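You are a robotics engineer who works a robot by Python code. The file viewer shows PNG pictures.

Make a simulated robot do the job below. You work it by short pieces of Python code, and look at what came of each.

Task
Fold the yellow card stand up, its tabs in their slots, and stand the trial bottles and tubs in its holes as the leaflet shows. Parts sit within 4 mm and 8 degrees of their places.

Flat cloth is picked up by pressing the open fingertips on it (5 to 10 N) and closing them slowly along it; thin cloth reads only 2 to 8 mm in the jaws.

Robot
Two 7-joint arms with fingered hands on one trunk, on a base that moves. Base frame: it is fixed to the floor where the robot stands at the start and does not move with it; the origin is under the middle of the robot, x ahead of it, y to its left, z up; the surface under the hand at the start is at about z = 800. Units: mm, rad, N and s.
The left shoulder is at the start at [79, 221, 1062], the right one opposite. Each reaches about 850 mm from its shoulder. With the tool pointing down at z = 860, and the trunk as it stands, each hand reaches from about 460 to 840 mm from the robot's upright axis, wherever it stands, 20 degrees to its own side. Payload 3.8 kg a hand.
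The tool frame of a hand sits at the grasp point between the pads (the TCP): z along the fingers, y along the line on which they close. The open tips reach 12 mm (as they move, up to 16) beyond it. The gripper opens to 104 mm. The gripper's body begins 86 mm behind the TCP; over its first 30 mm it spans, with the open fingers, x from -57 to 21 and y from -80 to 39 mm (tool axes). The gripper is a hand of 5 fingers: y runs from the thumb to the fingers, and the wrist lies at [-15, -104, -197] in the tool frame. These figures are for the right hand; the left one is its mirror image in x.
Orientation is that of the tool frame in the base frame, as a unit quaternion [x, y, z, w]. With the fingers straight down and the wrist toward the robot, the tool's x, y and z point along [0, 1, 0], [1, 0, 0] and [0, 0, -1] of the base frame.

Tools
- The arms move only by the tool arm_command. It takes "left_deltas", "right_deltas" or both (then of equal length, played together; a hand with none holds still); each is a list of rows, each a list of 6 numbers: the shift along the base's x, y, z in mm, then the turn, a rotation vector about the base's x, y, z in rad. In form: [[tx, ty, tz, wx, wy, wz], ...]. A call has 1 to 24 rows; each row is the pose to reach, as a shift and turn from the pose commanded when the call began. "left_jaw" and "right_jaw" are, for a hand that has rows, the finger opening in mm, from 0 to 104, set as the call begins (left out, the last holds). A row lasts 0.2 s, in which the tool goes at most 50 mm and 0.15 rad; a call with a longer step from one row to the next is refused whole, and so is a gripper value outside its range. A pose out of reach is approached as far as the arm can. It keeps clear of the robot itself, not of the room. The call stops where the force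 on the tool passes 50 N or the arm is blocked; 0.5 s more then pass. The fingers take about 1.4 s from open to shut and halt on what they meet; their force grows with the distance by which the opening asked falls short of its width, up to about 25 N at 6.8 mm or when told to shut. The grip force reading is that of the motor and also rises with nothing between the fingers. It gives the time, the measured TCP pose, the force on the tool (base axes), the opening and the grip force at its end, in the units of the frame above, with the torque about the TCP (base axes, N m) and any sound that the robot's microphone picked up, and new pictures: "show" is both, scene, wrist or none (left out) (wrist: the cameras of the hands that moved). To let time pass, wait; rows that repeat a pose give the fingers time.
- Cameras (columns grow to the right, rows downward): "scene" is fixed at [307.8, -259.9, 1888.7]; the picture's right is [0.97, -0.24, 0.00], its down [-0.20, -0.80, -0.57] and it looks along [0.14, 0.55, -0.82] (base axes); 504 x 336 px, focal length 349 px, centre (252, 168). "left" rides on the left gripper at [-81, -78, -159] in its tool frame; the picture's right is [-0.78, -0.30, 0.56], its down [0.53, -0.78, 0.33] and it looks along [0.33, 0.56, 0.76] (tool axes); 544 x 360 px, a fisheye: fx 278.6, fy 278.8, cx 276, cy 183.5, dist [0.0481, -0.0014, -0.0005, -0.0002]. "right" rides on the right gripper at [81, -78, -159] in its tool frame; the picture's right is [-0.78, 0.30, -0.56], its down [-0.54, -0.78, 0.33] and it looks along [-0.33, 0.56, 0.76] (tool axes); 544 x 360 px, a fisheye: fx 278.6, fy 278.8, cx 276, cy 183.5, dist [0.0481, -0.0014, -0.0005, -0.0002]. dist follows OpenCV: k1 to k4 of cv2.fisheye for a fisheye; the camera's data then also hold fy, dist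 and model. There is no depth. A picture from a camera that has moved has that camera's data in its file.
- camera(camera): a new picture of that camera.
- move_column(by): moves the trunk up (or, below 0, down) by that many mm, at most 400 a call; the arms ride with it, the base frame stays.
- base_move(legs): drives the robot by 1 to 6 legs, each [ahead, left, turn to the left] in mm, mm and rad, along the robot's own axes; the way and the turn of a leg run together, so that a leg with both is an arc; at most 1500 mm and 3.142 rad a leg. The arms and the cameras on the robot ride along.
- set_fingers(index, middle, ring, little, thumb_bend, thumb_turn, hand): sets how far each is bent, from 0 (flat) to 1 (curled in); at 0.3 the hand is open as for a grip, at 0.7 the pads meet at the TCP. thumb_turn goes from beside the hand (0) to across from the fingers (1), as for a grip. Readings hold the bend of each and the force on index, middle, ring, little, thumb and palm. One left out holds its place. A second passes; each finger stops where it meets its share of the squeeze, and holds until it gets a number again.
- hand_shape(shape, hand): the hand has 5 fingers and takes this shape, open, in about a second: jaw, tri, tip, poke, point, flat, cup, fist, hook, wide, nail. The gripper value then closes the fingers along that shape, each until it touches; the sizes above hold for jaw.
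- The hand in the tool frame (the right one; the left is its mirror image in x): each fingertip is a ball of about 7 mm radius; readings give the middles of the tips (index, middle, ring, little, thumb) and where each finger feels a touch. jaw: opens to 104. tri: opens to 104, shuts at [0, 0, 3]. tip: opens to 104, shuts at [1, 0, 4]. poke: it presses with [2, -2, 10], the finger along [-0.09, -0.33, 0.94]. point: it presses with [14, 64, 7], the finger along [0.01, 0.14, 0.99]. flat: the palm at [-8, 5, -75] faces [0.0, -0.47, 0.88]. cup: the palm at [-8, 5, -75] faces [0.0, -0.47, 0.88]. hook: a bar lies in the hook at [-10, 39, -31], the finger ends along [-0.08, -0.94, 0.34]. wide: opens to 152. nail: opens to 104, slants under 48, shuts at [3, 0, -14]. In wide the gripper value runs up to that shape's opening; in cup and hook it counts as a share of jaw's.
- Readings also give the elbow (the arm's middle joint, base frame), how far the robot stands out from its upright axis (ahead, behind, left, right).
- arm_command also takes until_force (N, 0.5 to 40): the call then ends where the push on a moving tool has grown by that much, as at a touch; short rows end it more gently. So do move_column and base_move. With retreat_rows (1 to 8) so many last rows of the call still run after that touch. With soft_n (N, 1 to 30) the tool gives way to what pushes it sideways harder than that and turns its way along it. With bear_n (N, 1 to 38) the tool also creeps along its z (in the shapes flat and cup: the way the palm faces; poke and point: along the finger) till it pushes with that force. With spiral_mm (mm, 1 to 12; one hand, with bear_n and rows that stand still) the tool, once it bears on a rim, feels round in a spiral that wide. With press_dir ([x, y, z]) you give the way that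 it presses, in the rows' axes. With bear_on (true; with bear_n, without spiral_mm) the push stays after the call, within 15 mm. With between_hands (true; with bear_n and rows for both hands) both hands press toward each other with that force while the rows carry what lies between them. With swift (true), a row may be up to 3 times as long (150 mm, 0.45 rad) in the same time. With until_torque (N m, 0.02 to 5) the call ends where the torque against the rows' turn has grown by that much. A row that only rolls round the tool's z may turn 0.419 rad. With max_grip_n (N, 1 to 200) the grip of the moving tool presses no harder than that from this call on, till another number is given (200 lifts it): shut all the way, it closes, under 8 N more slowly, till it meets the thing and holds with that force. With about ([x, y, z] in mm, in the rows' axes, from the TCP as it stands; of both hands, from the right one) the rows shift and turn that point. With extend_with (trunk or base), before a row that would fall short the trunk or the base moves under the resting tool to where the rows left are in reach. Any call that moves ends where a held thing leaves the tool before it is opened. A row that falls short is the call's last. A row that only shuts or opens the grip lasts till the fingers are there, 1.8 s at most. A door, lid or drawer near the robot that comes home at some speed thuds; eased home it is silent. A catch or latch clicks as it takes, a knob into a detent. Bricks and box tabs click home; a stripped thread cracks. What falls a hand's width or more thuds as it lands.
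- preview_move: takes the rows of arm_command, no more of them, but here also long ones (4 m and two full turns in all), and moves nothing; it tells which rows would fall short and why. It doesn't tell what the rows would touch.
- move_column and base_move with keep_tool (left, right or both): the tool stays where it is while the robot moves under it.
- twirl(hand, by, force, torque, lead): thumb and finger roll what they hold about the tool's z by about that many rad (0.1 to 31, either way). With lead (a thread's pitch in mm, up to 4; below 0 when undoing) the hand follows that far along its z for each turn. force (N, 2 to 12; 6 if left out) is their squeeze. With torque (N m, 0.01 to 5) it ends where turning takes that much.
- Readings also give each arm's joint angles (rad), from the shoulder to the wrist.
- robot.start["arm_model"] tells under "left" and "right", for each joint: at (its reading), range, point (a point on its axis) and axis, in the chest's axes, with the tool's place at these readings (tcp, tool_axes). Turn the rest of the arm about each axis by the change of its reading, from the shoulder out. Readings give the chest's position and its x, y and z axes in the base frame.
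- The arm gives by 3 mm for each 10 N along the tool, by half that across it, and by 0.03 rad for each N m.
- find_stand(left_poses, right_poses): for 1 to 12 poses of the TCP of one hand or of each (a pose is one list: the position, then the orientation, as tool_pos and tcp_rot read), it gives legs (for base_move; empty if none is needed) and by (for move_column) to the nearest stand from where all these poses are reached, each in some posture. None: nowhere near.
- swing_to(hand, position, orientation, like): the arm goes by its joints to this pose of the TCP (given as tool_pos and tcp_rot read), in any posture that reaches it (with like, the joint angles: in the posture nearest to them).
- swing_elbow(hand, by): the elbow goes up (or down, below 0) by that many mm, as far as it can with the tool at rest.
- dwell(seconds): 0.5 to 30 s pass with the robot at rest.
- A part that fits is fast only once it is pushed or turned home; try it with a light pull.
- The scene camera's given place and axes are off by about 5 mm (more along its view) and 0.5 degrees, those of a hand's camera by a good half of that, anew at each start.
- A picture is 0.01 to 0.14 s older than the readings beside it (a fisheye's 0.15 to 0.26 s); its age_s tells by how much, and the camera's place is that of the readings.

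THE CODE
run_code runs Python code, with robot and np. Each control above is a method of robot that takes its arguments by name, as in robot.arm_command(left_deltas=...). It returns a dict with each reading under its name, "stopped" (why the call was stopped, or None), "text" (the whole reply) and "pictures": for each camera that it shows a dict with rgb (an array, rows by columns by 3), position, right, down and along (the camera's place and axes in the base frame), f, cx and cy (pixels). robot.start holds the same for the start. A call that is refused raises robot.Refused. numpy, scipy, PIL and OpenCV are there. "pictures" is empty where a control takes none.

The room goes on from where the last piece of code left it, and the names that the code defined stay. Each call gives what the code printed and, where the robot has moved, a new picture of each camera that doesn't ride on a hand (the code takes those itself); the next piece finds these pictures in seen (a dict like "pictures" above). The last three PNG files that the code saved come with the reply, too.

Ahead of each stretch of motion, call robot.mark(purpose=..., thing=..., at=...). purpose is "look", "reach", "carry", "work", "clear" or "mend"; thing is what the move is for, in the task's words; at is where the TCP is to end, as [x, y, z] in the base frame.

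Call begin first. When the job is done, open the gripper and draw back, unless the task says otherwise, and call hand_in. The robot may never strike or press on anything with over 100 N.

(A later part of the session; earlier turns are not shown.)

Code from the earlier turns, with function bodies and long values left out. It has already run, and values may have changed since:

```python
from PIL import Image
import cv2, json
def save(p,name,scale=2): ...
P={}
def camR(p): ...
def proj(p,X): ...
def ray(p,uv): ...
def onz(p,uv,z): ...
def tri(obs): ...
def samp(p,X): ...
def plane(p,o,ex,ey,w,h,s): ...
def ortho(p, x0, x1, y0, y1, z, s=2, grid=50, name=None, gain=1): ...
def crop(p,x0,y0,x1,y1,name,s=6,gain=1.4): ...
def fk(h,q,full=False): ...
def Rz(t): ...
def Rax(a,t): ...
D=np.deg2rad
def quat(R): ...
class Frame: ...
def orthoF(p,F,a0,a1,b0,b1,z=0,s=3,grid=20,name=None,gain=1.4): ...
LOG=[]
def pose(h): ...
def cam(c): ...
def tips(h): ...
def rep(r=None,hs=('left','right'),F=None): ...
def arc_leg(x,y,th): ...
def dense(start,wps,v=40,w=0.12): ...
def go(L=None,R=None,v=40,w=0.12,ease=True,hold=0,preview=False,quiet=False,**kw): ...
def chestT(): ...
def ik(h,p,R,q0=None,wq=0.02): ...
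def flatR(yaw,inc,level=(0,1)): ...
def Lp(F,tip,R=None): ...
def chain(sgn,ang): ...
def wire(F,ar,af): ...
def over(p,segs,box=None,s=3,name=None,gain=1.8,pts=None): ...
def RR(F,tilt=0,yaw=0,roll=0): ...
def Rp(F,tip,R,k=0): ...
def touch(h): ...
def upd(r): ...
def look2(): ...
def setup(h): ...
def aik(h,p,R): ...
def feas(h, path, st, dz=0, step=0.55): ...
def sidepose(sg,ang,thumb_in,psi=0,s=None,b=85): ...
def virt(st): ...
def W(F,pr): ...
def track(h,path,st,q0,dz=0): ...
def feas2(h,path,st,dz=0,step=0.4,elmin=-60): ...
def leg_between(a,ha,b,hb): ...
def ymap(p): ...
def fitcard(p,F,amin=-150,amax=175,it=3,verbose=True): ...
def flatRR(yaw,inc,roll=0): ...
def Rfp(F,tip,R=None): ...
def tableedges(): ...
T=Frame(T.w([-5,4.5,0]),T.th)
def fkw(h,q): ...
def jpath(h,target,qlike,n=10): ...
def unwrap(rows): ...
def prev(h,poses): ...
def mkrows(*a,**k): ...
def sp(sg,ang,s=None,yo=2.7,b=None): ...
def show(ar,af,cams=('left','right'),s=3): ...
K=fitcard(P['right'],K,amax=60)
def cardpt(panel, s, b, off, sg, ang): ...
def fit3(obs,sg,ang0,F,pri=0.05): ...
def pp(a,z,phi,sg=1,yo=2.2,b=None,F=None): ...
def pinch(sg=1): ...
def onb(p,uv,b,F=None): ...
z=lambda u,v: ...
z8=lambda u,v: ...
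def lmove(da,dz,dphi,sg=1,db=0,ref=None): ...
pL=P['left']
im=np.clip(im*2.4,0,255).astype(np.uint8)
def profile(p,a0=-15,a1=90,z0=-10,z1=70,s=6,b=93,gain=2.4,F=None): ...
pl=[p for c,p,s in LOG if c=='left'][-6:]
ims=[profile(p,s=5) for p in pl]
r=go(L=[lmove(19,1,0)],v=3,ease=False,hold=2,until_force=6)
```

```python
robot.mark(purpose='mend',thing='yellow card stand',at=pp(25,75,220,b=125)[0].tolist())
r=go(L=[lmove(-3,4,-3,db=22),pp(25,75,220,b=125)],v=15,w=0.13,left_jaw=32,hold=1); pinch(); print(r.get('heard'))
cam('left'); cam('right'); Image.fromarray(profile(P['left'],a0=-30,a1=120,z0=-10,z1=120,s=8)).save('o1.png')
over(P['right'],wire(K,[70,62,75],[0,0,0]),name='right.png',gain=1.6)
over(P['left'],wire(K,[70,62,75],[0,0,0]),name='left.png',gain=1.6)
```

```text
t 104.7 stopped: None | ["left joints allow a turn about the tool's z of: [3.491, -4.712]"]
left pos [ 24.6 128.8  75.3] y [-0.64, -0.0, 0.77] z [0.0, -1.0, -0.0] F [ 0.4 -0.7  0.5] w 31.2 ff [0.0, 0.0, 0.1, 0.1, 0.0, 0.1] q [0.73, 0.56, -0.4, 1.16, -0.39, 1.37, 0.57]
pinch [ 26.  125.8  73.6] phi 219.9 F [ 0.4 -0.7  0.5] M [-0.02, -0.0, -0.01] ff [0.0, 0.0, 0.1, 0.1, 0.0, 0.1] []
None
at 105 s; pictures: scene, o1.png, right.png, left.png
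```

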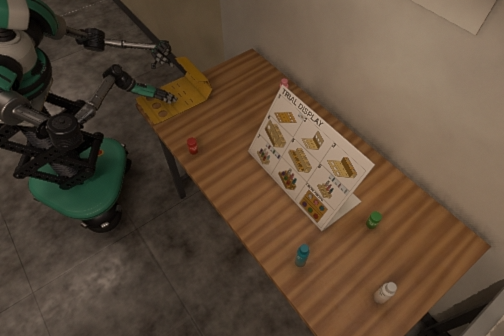

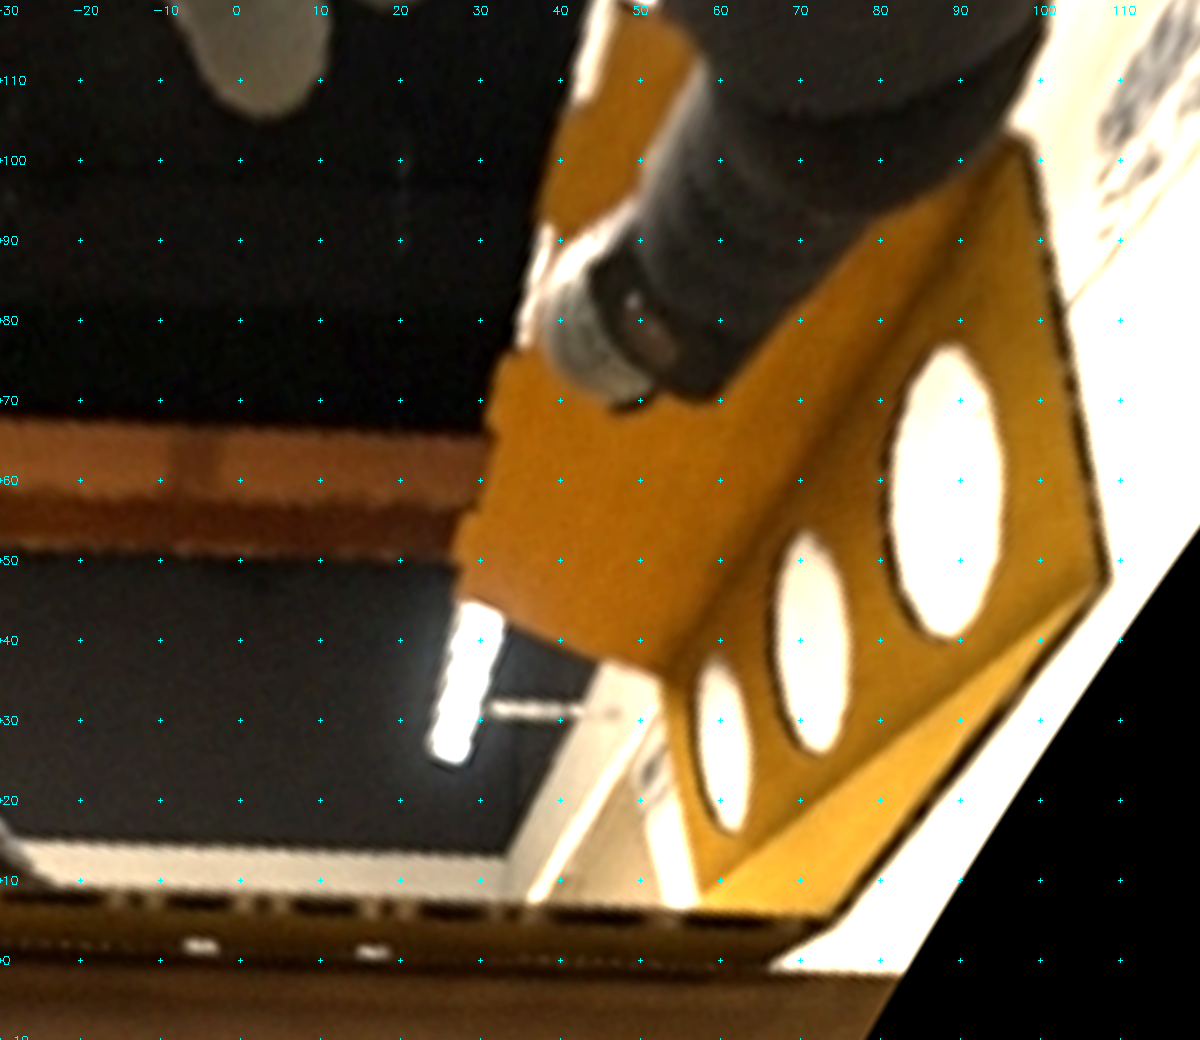

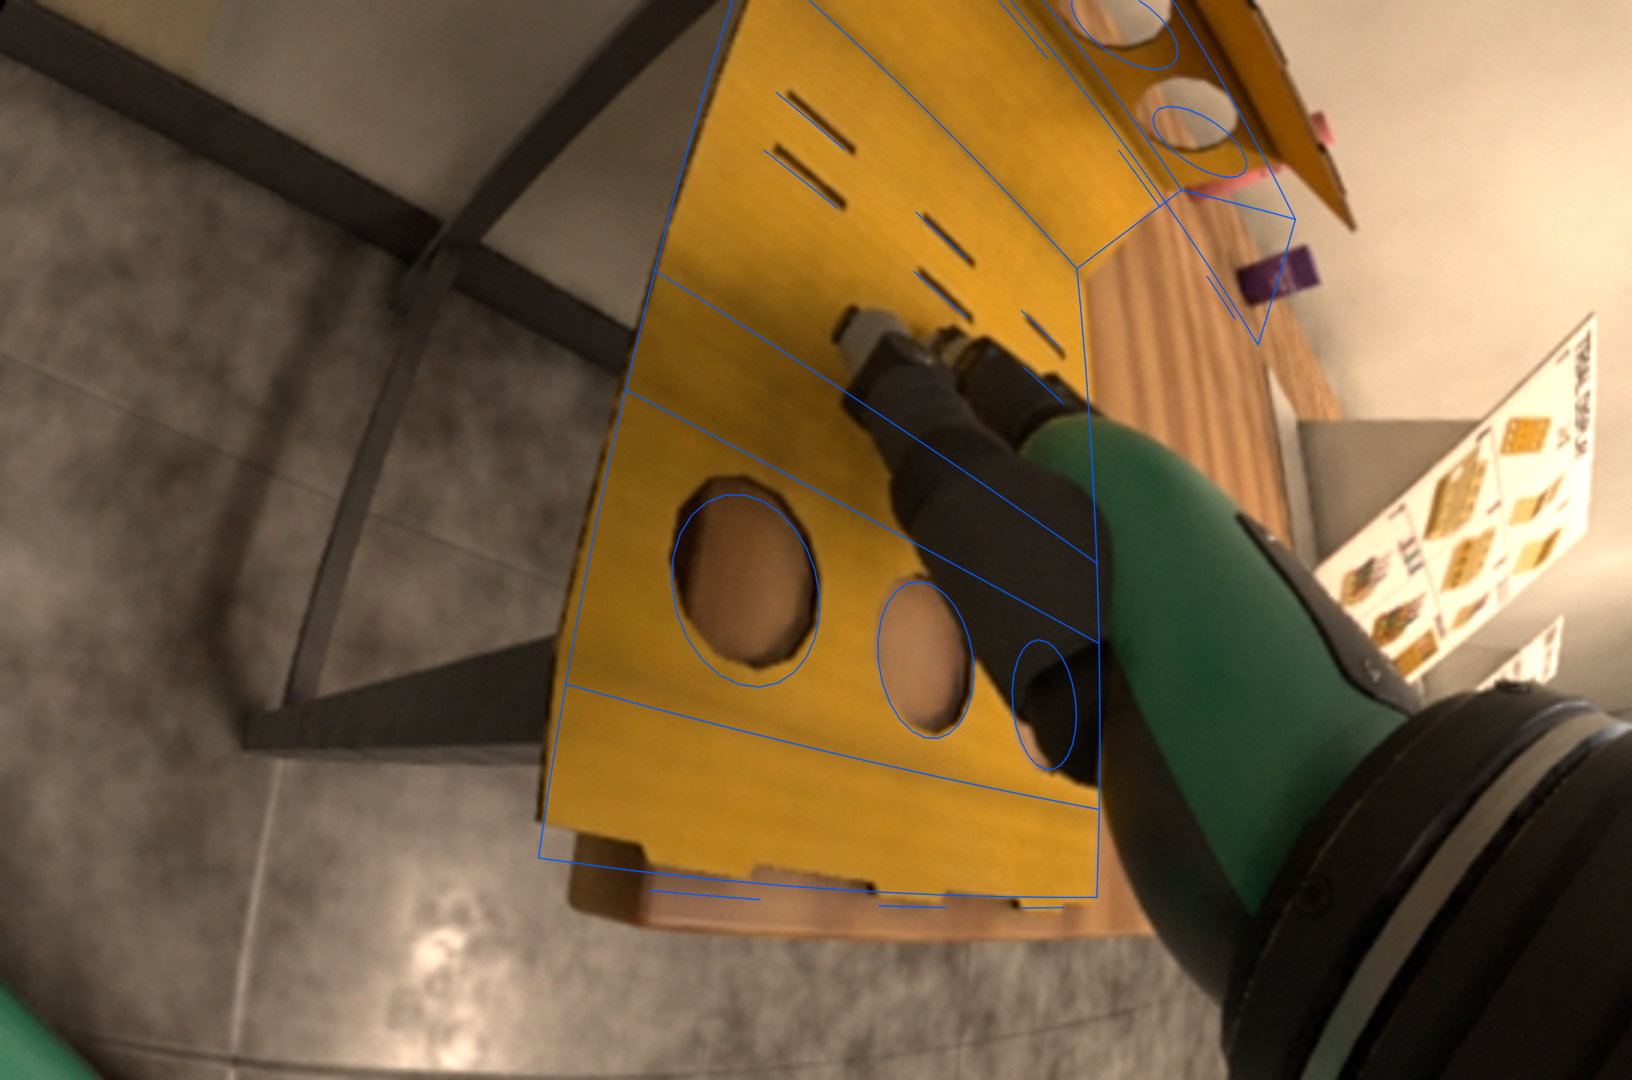

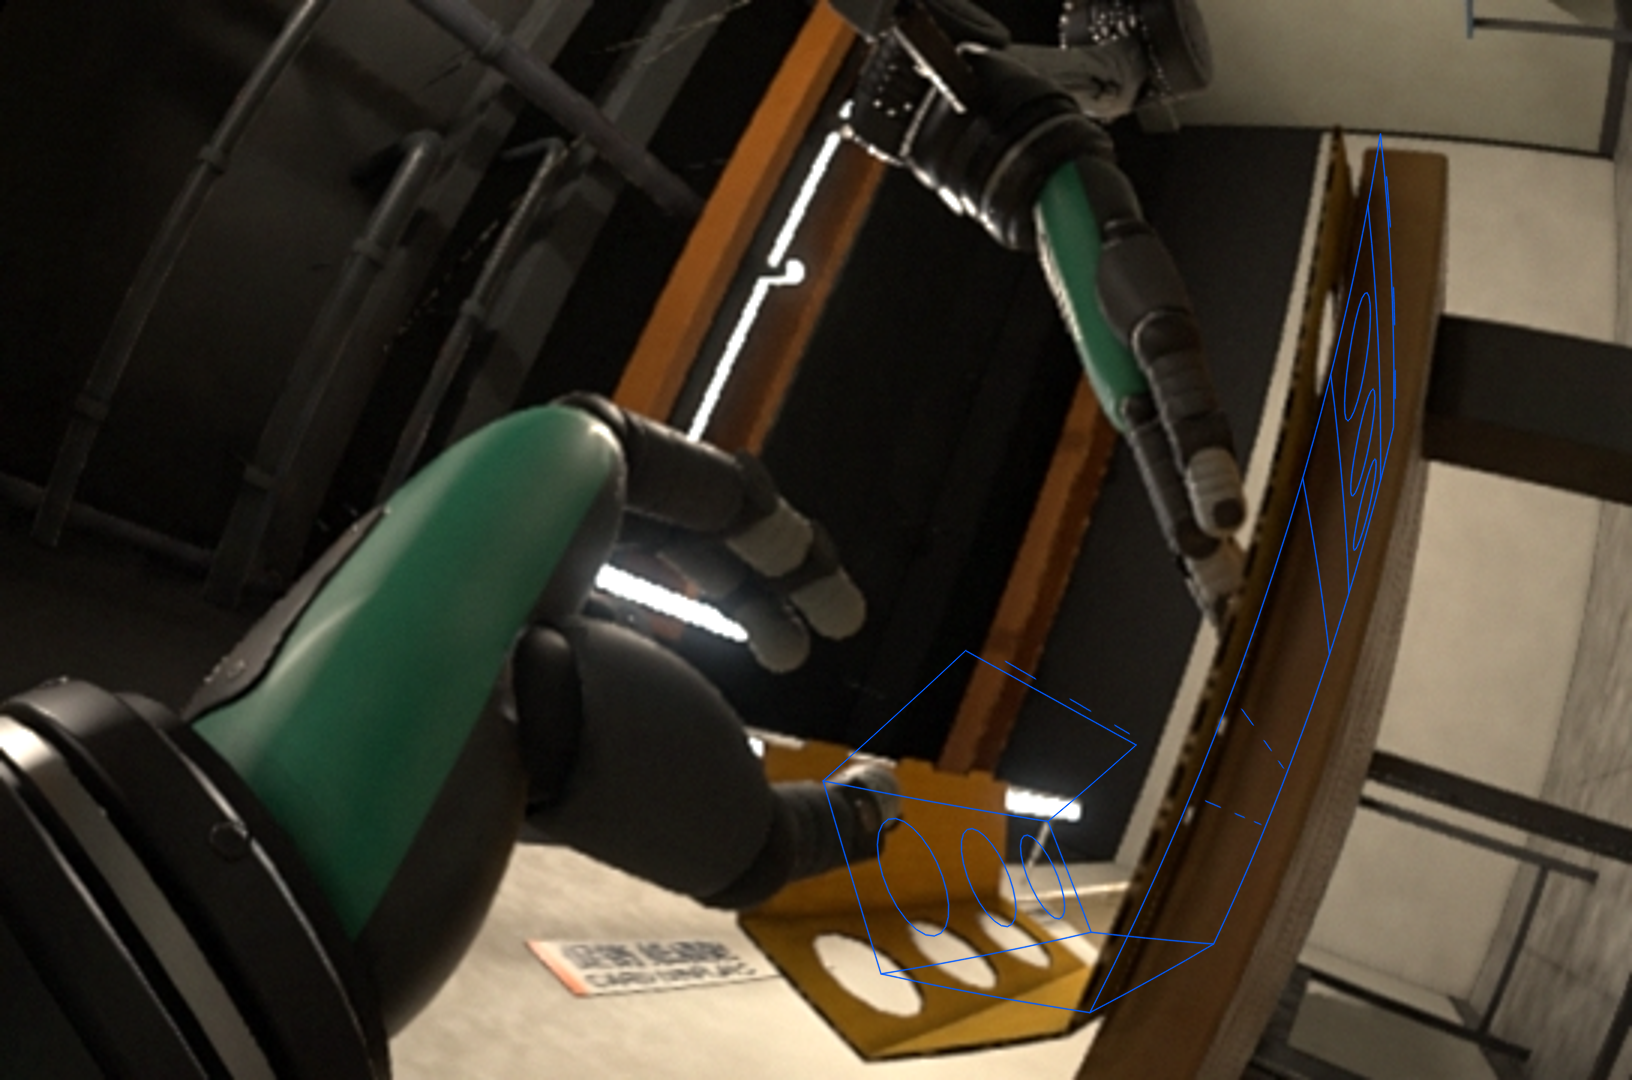

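```python
KL=Frame(K.w([5,0,0]),K.th)
def chain2(sgn,ang):
    Ls=[55,55.3,54,3] if sgn>0 else [28.5,55.3,27,3]
    p=np.array([sgn*66.8,1.]); t=0; out=[p.copy()]
    for i,l in enumerate(Ls):
        if i<3: t+=D(ang[i])
        p=p+l*np.array([sgn*np.cos(t),np.sin(t)]); out.append(p.copy())
    return np.array(out)
def sp2(sg,ang,s,lag=0,b=None,yo=2.2):
    c=chain2(sg,ang); q=c[2]+(c[3]-c[2])/np.linalg.norm(c[3]-c[2])*s
    return pp(q[0],q[1],sum(ang)+lag,sg=sg,b=b,F=KL,yo=yo)
free=[52.5,48.5,59]
r=go(L=[sp2(1,free,27,b=115,yo=0)],v=25,w=0.13,left_jaw=32)
cam('left'); Image.fromarray(profile(P['left'],a0=10,a1=130,z0=30,z1=150,s=8)).save('o1.png'); print(chain2(1,free)+[5,0])
```

```text
t 107.3 stopped: None | ["left joints allow a turn about the tool's z of: [4.712, -3.84]"]
left pos [ 68.4 117.7 109.1] y [0.34, 0.0, 0.94] z [0.0, -1.0, 0.0] F [ 0.4 -0.8 -0.7] w 31.2 ff [0.0, 0.0, 0.1, 0.0, 0.0, 0.1] q [0.55, 0.55, -0.33, 1.42, 0.01, 0.75, 1.18]
[[ 71.8   1. ]
 [105.3  44.6]
 [ 94.7  98.9]
 [ 44.  117.4]
 [ 41.2 118.4]]
at 107 s; pictures: scene, o1.png
```

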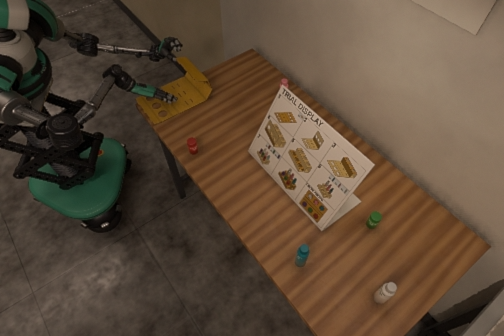

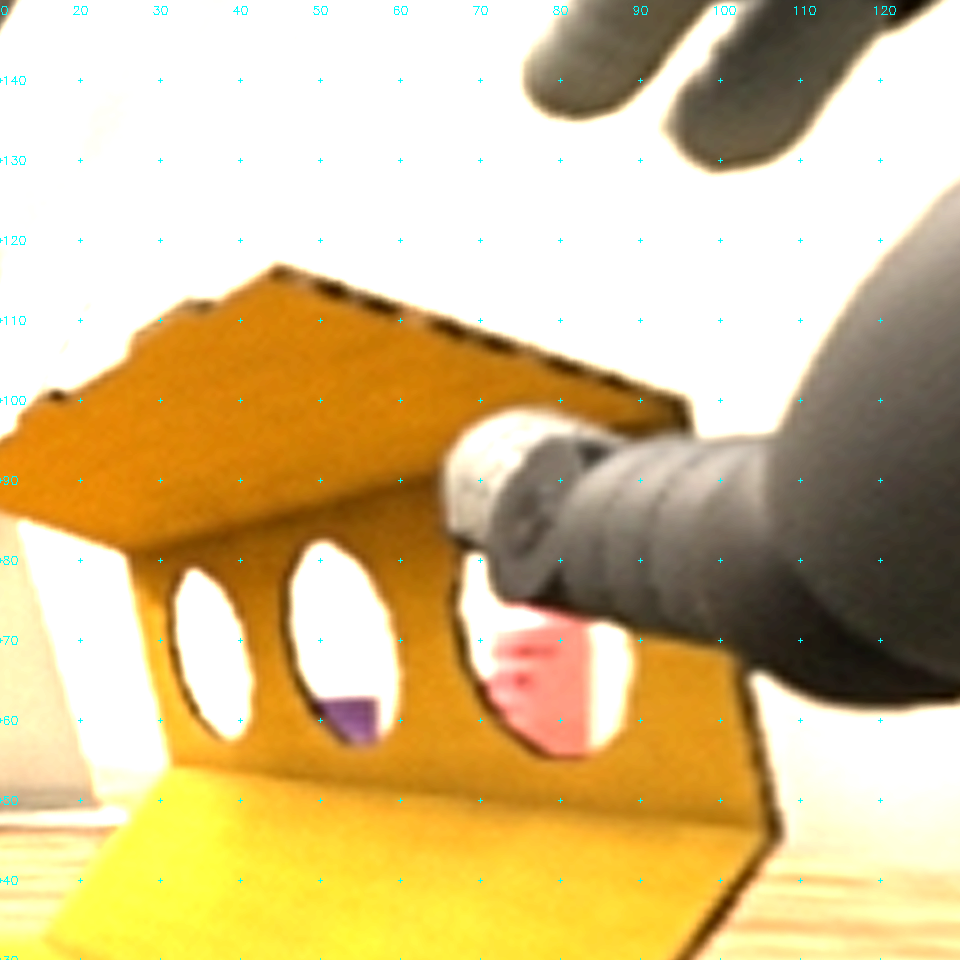

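```python
BP=77.5
r=go(L=[sp2(1,free,27,yo=0.5)],v=18,quiet=True)
r=upd(robot.arm_command(left_deltas=[[0]*6],left_jaw=0)); pinch()
def lerp(keys,n=4):
    out=[]
    for a,b in zip(keys[:-1],keys[1:]): out+=[np.array(a)+(np.array(b,float)-a)*t for t in np.arange(1,n+1)/n]
    return out
kA=lerp([free+[0],[44,88,64,0],[42,120,70,0]],3)
kB=lerp([[42,120,70,0],[58,88,95,3],[84,62,121,6],[118,53,120,6]],3)
kC=lerp([[118,53,120,6],[102,68,103,3],[90,82,98,2]],3)
for k in kA+kB+kC:
    c=chain2(1,k[:3]); print(k,'H3',c[2],'tab',c[4])
pa=[sp2(1,k[:3],27,k[3]) for k in kA]; pb=[sp2(1,k[:3],27,k[3]) for k in kB]; pc=[sp2(1,k[:3],27,k[3]) for k in kC]
print(prev('left',pa+pb+pc))
```

```text
pinch [ 68.3  76.3 105.8] phi 159.9 F [ 0.3 -0.7  0.3] M [-0.03, -0.01, 0.04] ff [10.2, 10.5, 0.1, 0.0, 20.2, 0.0] [[61.0, 75.2, 111.4], [77.5, 75.3, 105.9], None, None, [68.2, 76.5, 106.6]]
[49.7 61.7 60.7  0. ] H3 [82.3 94.4] tab [ 25.8 102.4]
[46.8 74.8 62.3  0. ] H3 [75.4 88.2] tab [18.5 84.2]
[44. 88. 64.  0.] H3 [69.4 80.3] tab [14.6 64.6]
[43.3 98.7 66.   0. ] H3 [63.2 72.8] tab [12.9 46. ]
[ 42.7 109.3  68.    0. ] H3 [58.4 64.2] tab [14.8 27.6]
[ 42. 120.  70.   0.] H3 [55.1 54.9] tab [20. 10.]
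[ 47.3 109.3  78.3   1. ] H3 [53.3 63.3] tab [20.6 16.7]
[52.7 98.7 86.7  2. ] H3 [51.6 71.3] tab [21.4 22.9]
[58. 88. 95.  3.] H3 [50.1 78.6] tab [22.5 28.7]
[ 66.7  79.3 103.7   4. ] H3 [42.7 82.4] tab [22.9 29. ]
[ 75.3  70.7 112.3   5. ] H3 [34.9 85.1] tab [23.4 29.3]
[ 84.  62. 121.   6.] H3 [26.7 86.6] tab [23.7 29.7]
[ 95.3  59.  120.7   6. ] H3 [11.8 79.7] tab [16.8 22.9]
[106.7  56.  120.3   6. ] H3 [-1.8 70.2] tab [11.1 14.6]
[118.  53. 120.   6.] H3 [-13.6  58.2] tab [6.8 5. ]
[112.7  58.  114.3   5. ] H3 [-9.  60.7] tab [5.8 5.7]
[107.3  63.  108.7   4. ] H3 [-4.1 62.8] tab [4.8 6.5]
[102.  68. 103.   3.] H3 [ 0.9 64.4] tab [3.9 7.5]
[ 98.   72.7 101.3   2.7] H3 [ 4.6 64.4] tab [6.6 7.5]
[94.  77.3 99.7  2.3] H3 [ 8.3 64.2] tab [9.3 7.2]
[90. 82. 98.  2.] H3 [12.  63.7] tab [12.   6.7]
every row is in reach
at 110 s; pictures: scene
```

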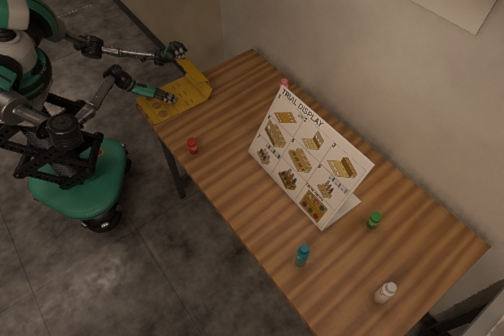

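```python
kB=lerp([[42,120,70,0],[58,88,95,3],[84,62,121,6],[117,50,121,6]],3)
kC=lerp([[117,50,121,6],[102,67,103,2],[90,82,97,0]],3)
pb=[sp2(1,k[:3],27,k[3]) for k in kB]; pc=[sp2(1,k[:3],27,k[3]) for k in kC]
robot.mark(purpose='work',thing='yellow card stand',at=pc[-1][0].tolist())
ims=[]
for seg in (pa,pb,pc):
    r=go(L=seg,v=12,w=0.11,until_force=7,quiet=True); pinch(); print(r['stopped'],r.get('heard'))
    cam('left'); ims.append(profile(P['left'],a0=-30,a1=120,z0=-10,z1=80,s=5))
    if r['stopped']: break
Image.fromarray(np.vstack(ims)).save('o1.png')
cam('right'); crop(P['right'],235,0,435,140,'c1.png',8,1.6)
```

```text
pinch [43.  77.7 34.5] phi 232.5 F [-0.8 -0.5  2.4] M [-0.02, -0.05, -0.03] ff [9.0, 14.2, 0.0, 0.1, 21.1, 0.0] [[36.9, 75.5, 29.1], [45.5, 77.3, 43.3], None, None, [44.2, 79.0, 34.8]]
None None
pinch [ 2.8 78.  36.9] phi 293.6 F [ 1.3  2.  -0.2] M [-0.03, 0.17, -0.04] ff [17.5, 9.5, 0.0, 0.0, 28.3, 0.0] [[3.1, 75.7, 24.4], [3.6, 73.4, 41.1], None, None, [6.3, 78.8, 34.7]]
None None
pinch [14.5 78.6 36.3] phi 269.1 F [-0.6  2.  -0.7] M [-0.01, 0.07, -0.01] ff [12.7, 12.4, 0.0, 0.0, 25.4, 0.0] [[10.7, 76.4, 24.9], [11.6, 77.5, 42.7], None, None, [14.5, 78.2, 35.0]]
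None None
at 120 s; pictures: scene, o1.png, c1.png
```

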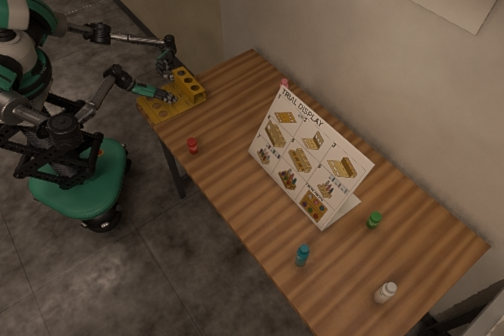

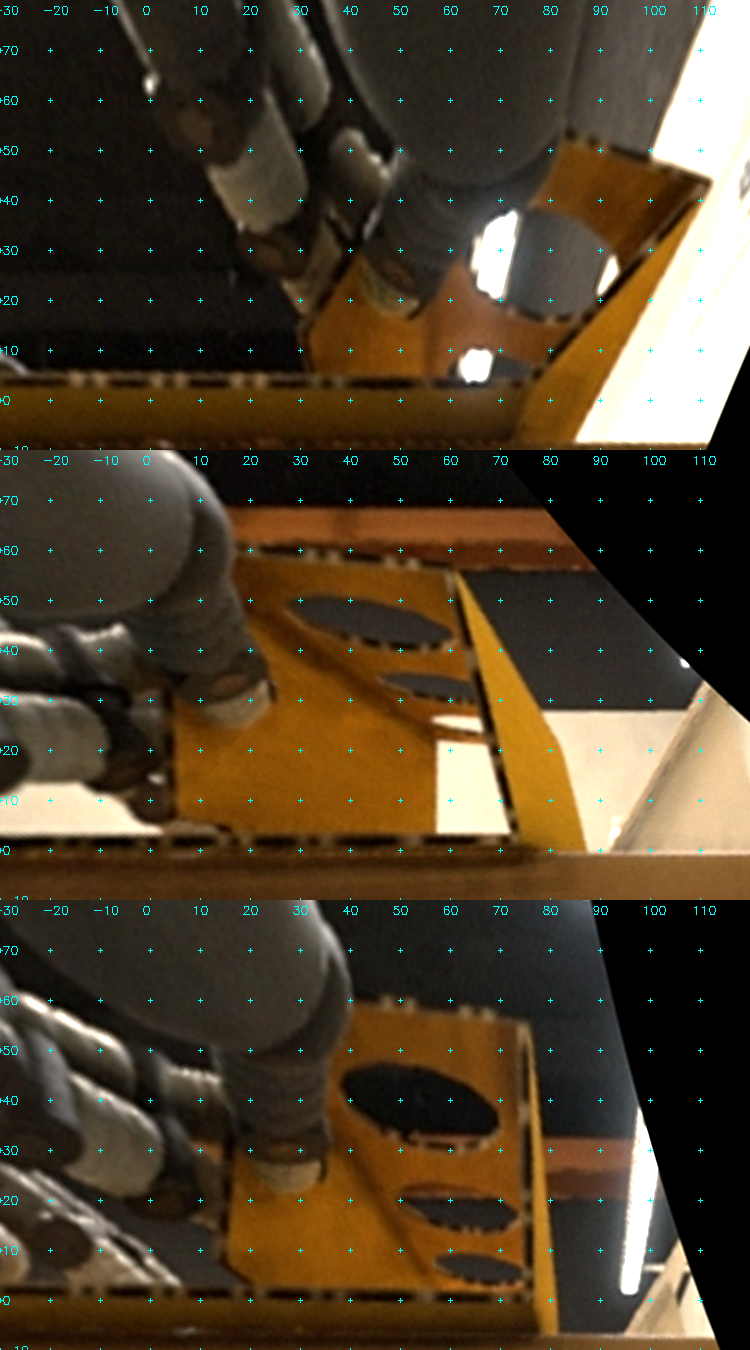

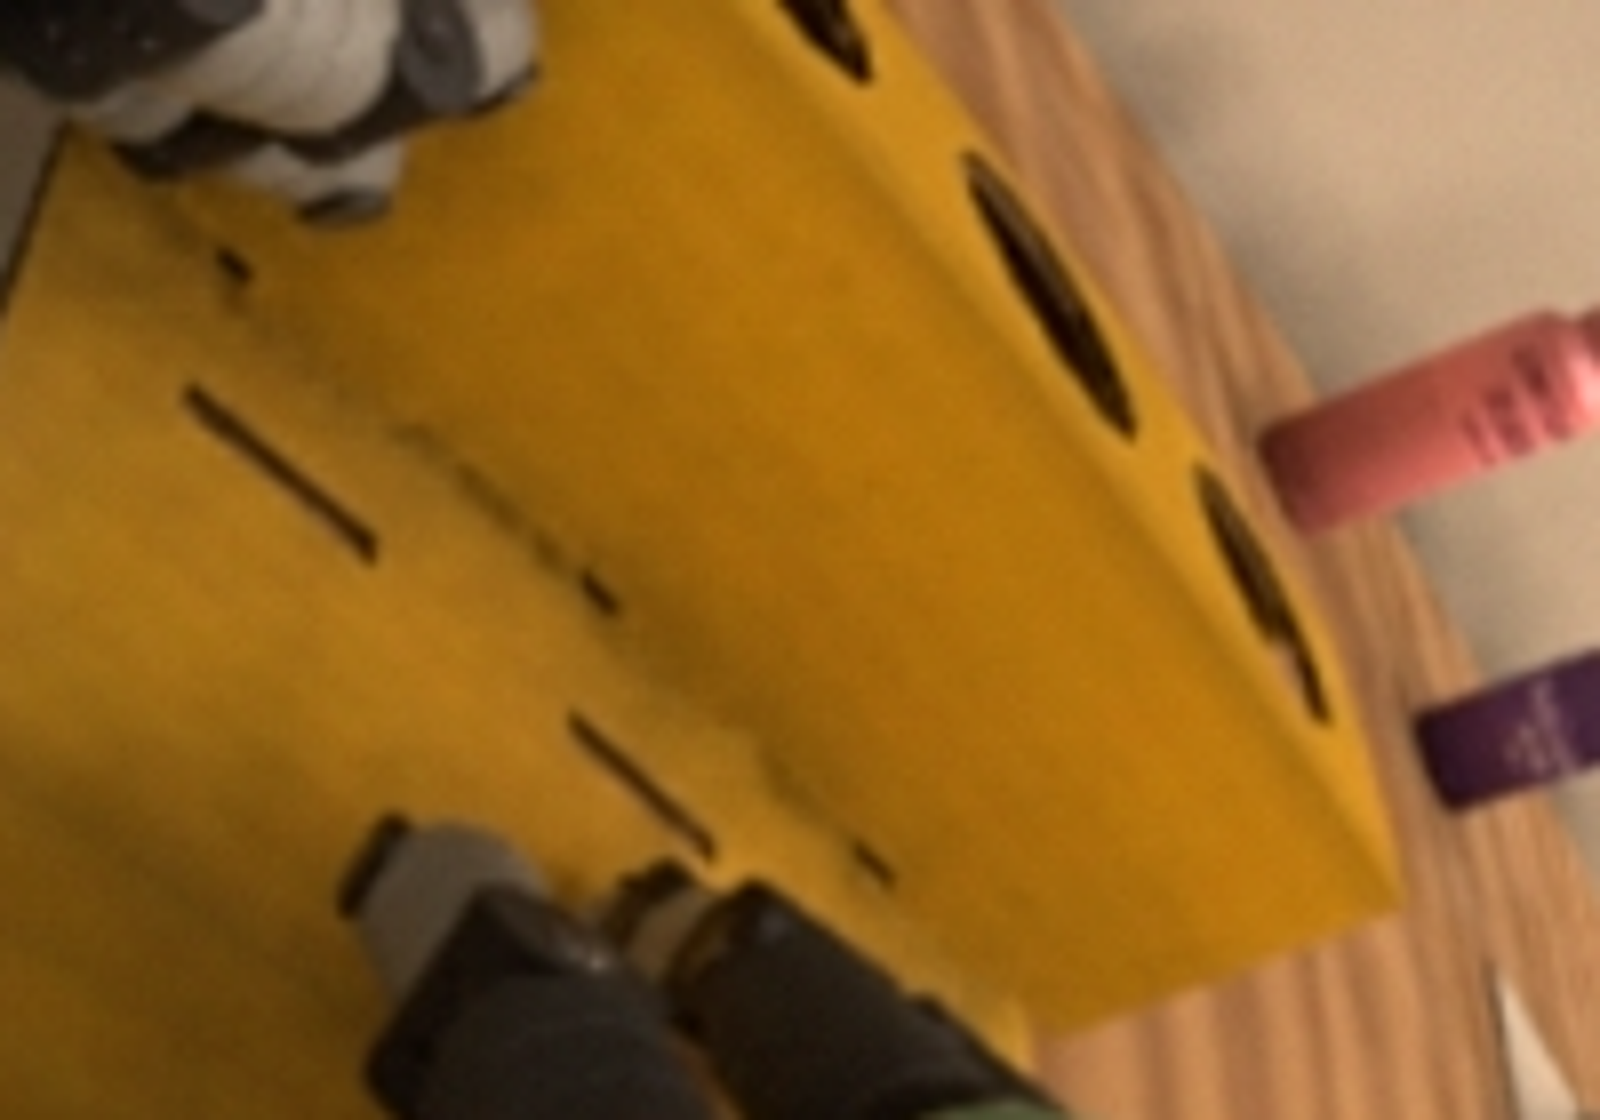

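```python
r=go(L=[lmove(2.8,-2,4),lmove(3,-9,4)],v=2,w=0.03,ease=False,until_force=3,quiet=True); pinch(); print(r['stopped'],r.get('heard'))
def chk(a0=-15,a1=90,z1=70):
    cam('left'); cam('right'); Image.fromarray(profile(P['left'],a0=a0,a1=a1,z1=z1,s=11)).save('o1.png'); crop(P['right'],235,0,435,140,'c1.png',6,1.6)
chk()
```

```text
pinch [19.8 77.7 32.9] phi 273.2 F [ 0.7  0.4 -0.4] M [-0.03, 0.08, -0.06] ff [12.6, 12.5, 0.0, 0.1, 25.2, 0.0] [[17.0, 76.2, 21.9], [17.1, 76.9, 38.0], None, None, [21.1, 76.7, 33.0]]
stopped in row 5 (left hand): the force on the tool changed by as much as was asked; the commanded pose now lies on the row's line, as far along as the tool got click, click, click
at 121 s; pictures: scene, o1.png, c1.png
```

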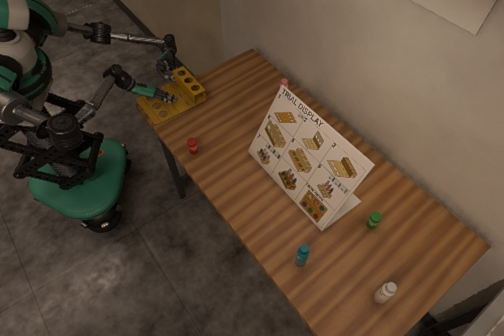

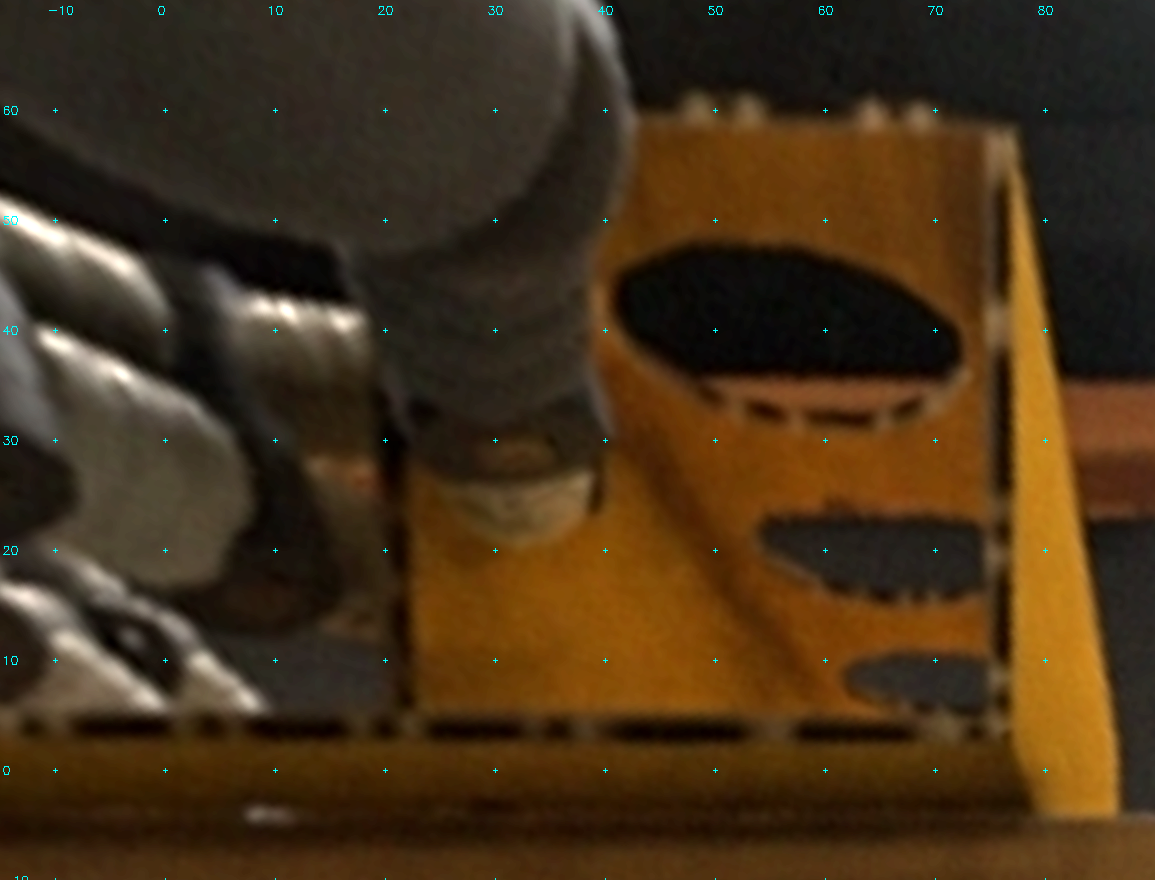

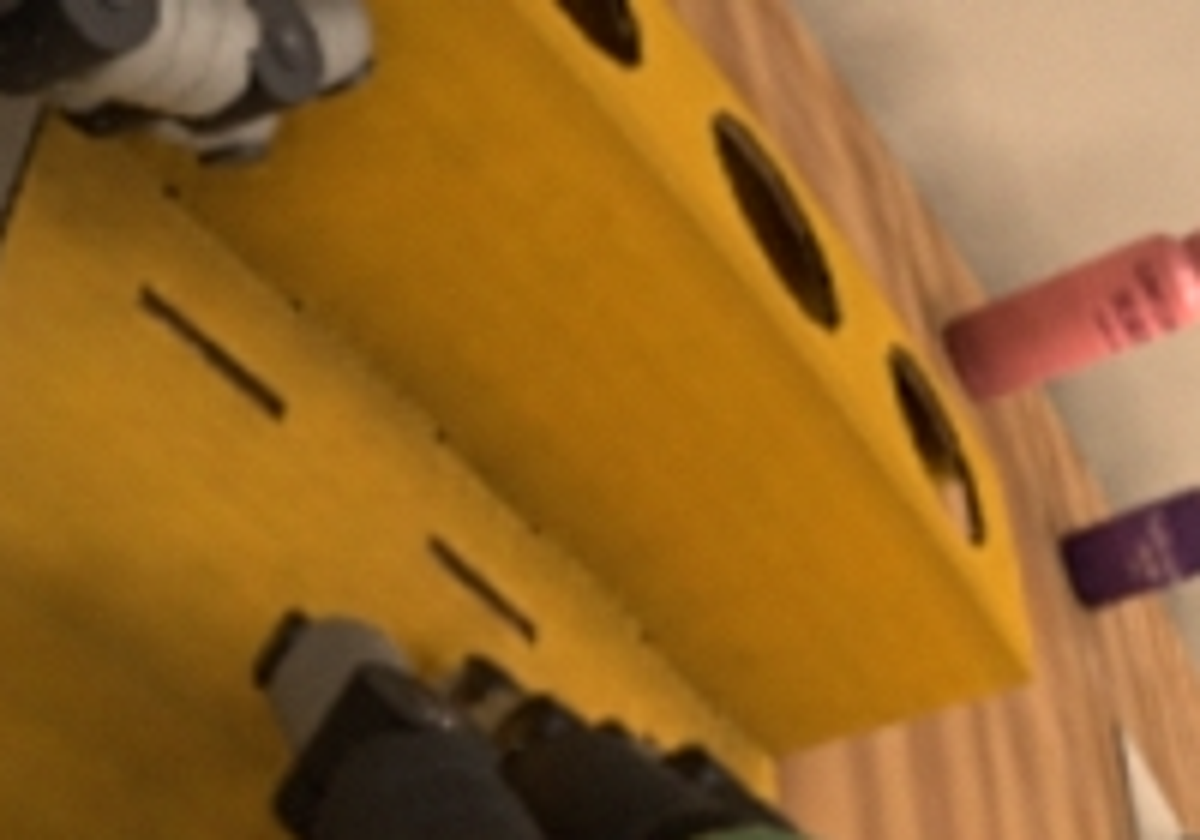

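```python
r=upd(robot.arm_command(left_deltas=[list(K.R@[0.5,0,0])+[0,0,0]]*5,bear_n=8,press_dir=[0,0,-1])); pinch(); print(r.get('heard'))
cam('left'); im1=profile(P['left'],s=8)
robot.mark(purpose='clear',thing='yellow card stand',at=lmove(0,2,0,db=50)[0].tolist())
r=upd(robot.arm_command(left_deltas=[[0]*6]*3,left_jaw=24)); pinch(); print(r.get('heard'))
r=go(L=[lmove(0,3,0,db=45)],v=20,hold=1,quiet=True); pinch(); print(r.get('heard'))
cam('left'); im2=profile(P['left'],s=8); Image.fromarray(np.hstack([im1,im2])).save('o1.png')
cam('right'); crop(P['right'],235,0,435,140,'c1.png',6,1.6)
```

```text
pinch [18.6 77.3 29. ] phi 273.2 F [-0.9  0.6  5.7] M [-0.08, 0.09, -0.04] ff [13.2, 12.7, 0.0, 0.0, 25.1, 0.0] [[16.1, 75.5, 19.2], [16.3, 76.6, 34.4], None, None, [19.7, 76.9, 29.9]]
None
pinch [18.9 77.2 29.1] phi 273.3 F [-0.2  0.2 -0.3] M [-0.04, 0.01, -0.02] ff [0.1, 0.1, 0.0, 0.0, 0.1, 0.0] []
None
pinch [ 19.  122.1  26.3] phi 273.2 F [0. 0. 0.] M [0.03, 0.01, 0.03] ff [0.0, 0.1, 0.1, 0.1, 0.1, 0.0] []
None
at 127 s; pictures: scene, o1.png, c1.png
```

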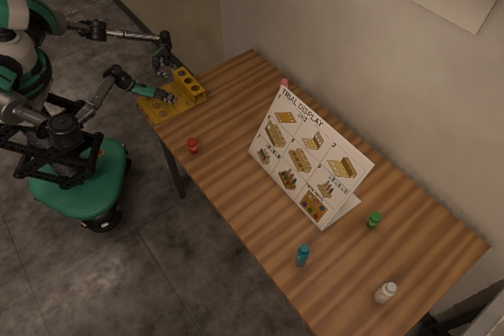

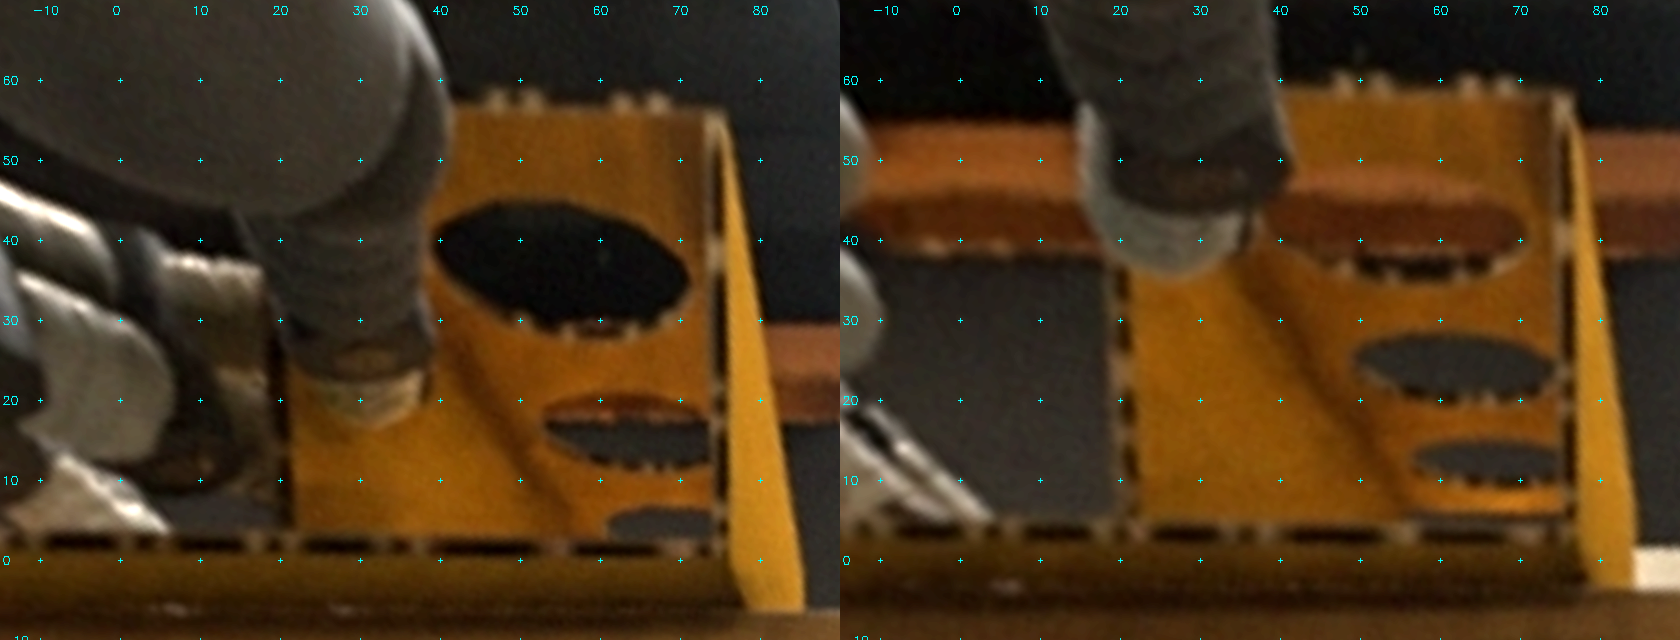

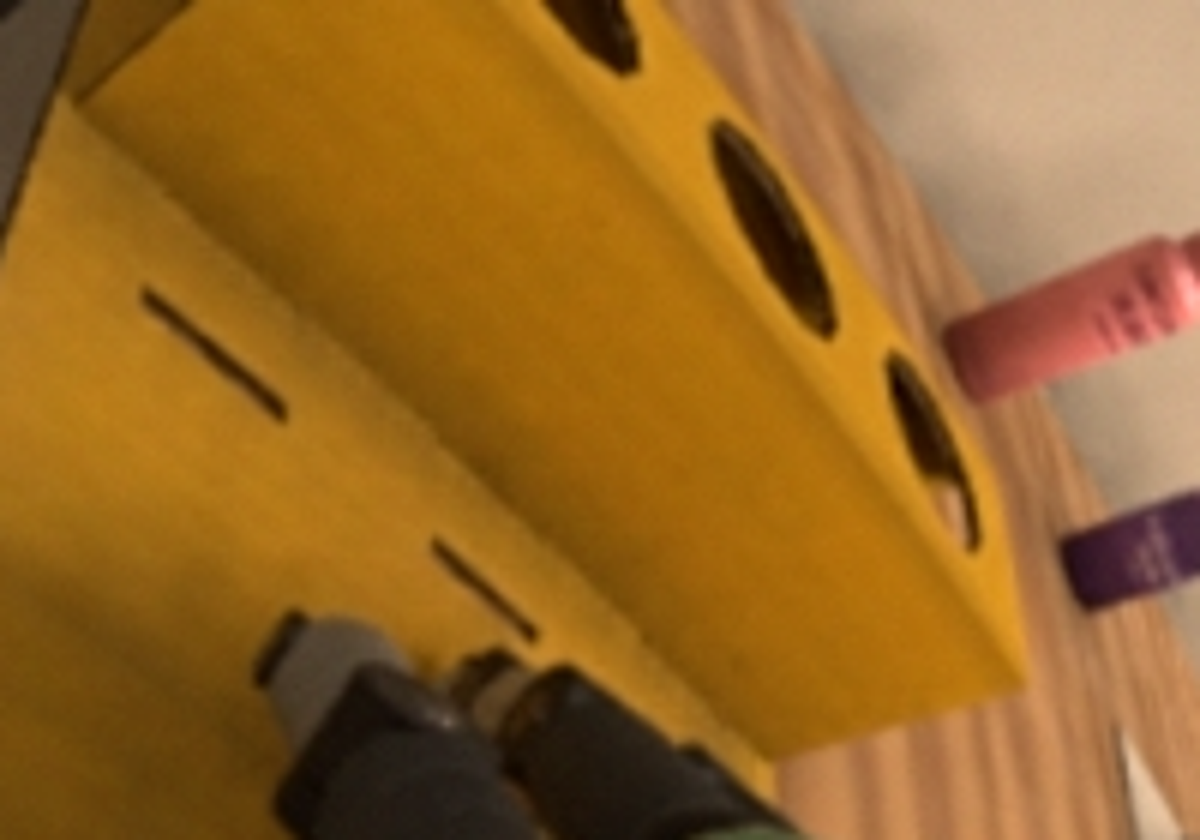

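```python
Kold=K; K=fitcard(P['right'],K,amax=0); print('overhang front',T.l(K.w([-165,92,0]))[1])
Kg=Frame(K.w([0,6,0]),K.th+D(-1.2))
robot.mark(purpose='work',thing='yellow card stand',at=Kg.w(K.l(pose('right')[0])).tolist())
p,R=pose('right')
r=go(R=[(Kg.w(K.l(p)+[0,1.5,0]),Kg.R@K.R.T@R)],v=4,w=0.02,hold=1,bear_n=8,press_dir=[0,0,-1]); print(r.get('heard'))
cam('right'); K=fitcard(P['right'],Kg,amax=0); C=K; print('overhang front',T.l(K.w([-165,92,0]))[1])
over(P['right'],wire(K,[90,90,90],[0,0,0])+tableedges(),name='right.png',gain=1.6)
cam('left'); Image.fromarray(profile(P['left'],a0=-60,s=8)).save('o1.png')
```

```text
fit n 64 rms 0.67 bias 0.20 in KT [ 2.7 -2.8  0. ] -1.38 deg
overhang front 22.177508456453264
t 128.6 stopped: None | ["right joints allow a turn about the tool's z of: [5.236, -0.698]"]
right pos [-136.1   29.5  -13.5] y [0.94, -0.34, -0.0] z [-0.08, -0.22, -0.97] F [-0.1 -3.   9. ] w 95.8 ff [3.9, 4.7, 0.0, 0.0, 0.0, 0.1] q [1.62, 0.52, -1.61, 1.92, -2.46, 1.44, -2.02]
None
fit n 63 rms 0.88 bias 0.12 in KT [2.5 0.6 0. ] -1.28 deg
overhang front 25.251257219509522
at 129 s; pictures: scene, right.png, o1.png
```

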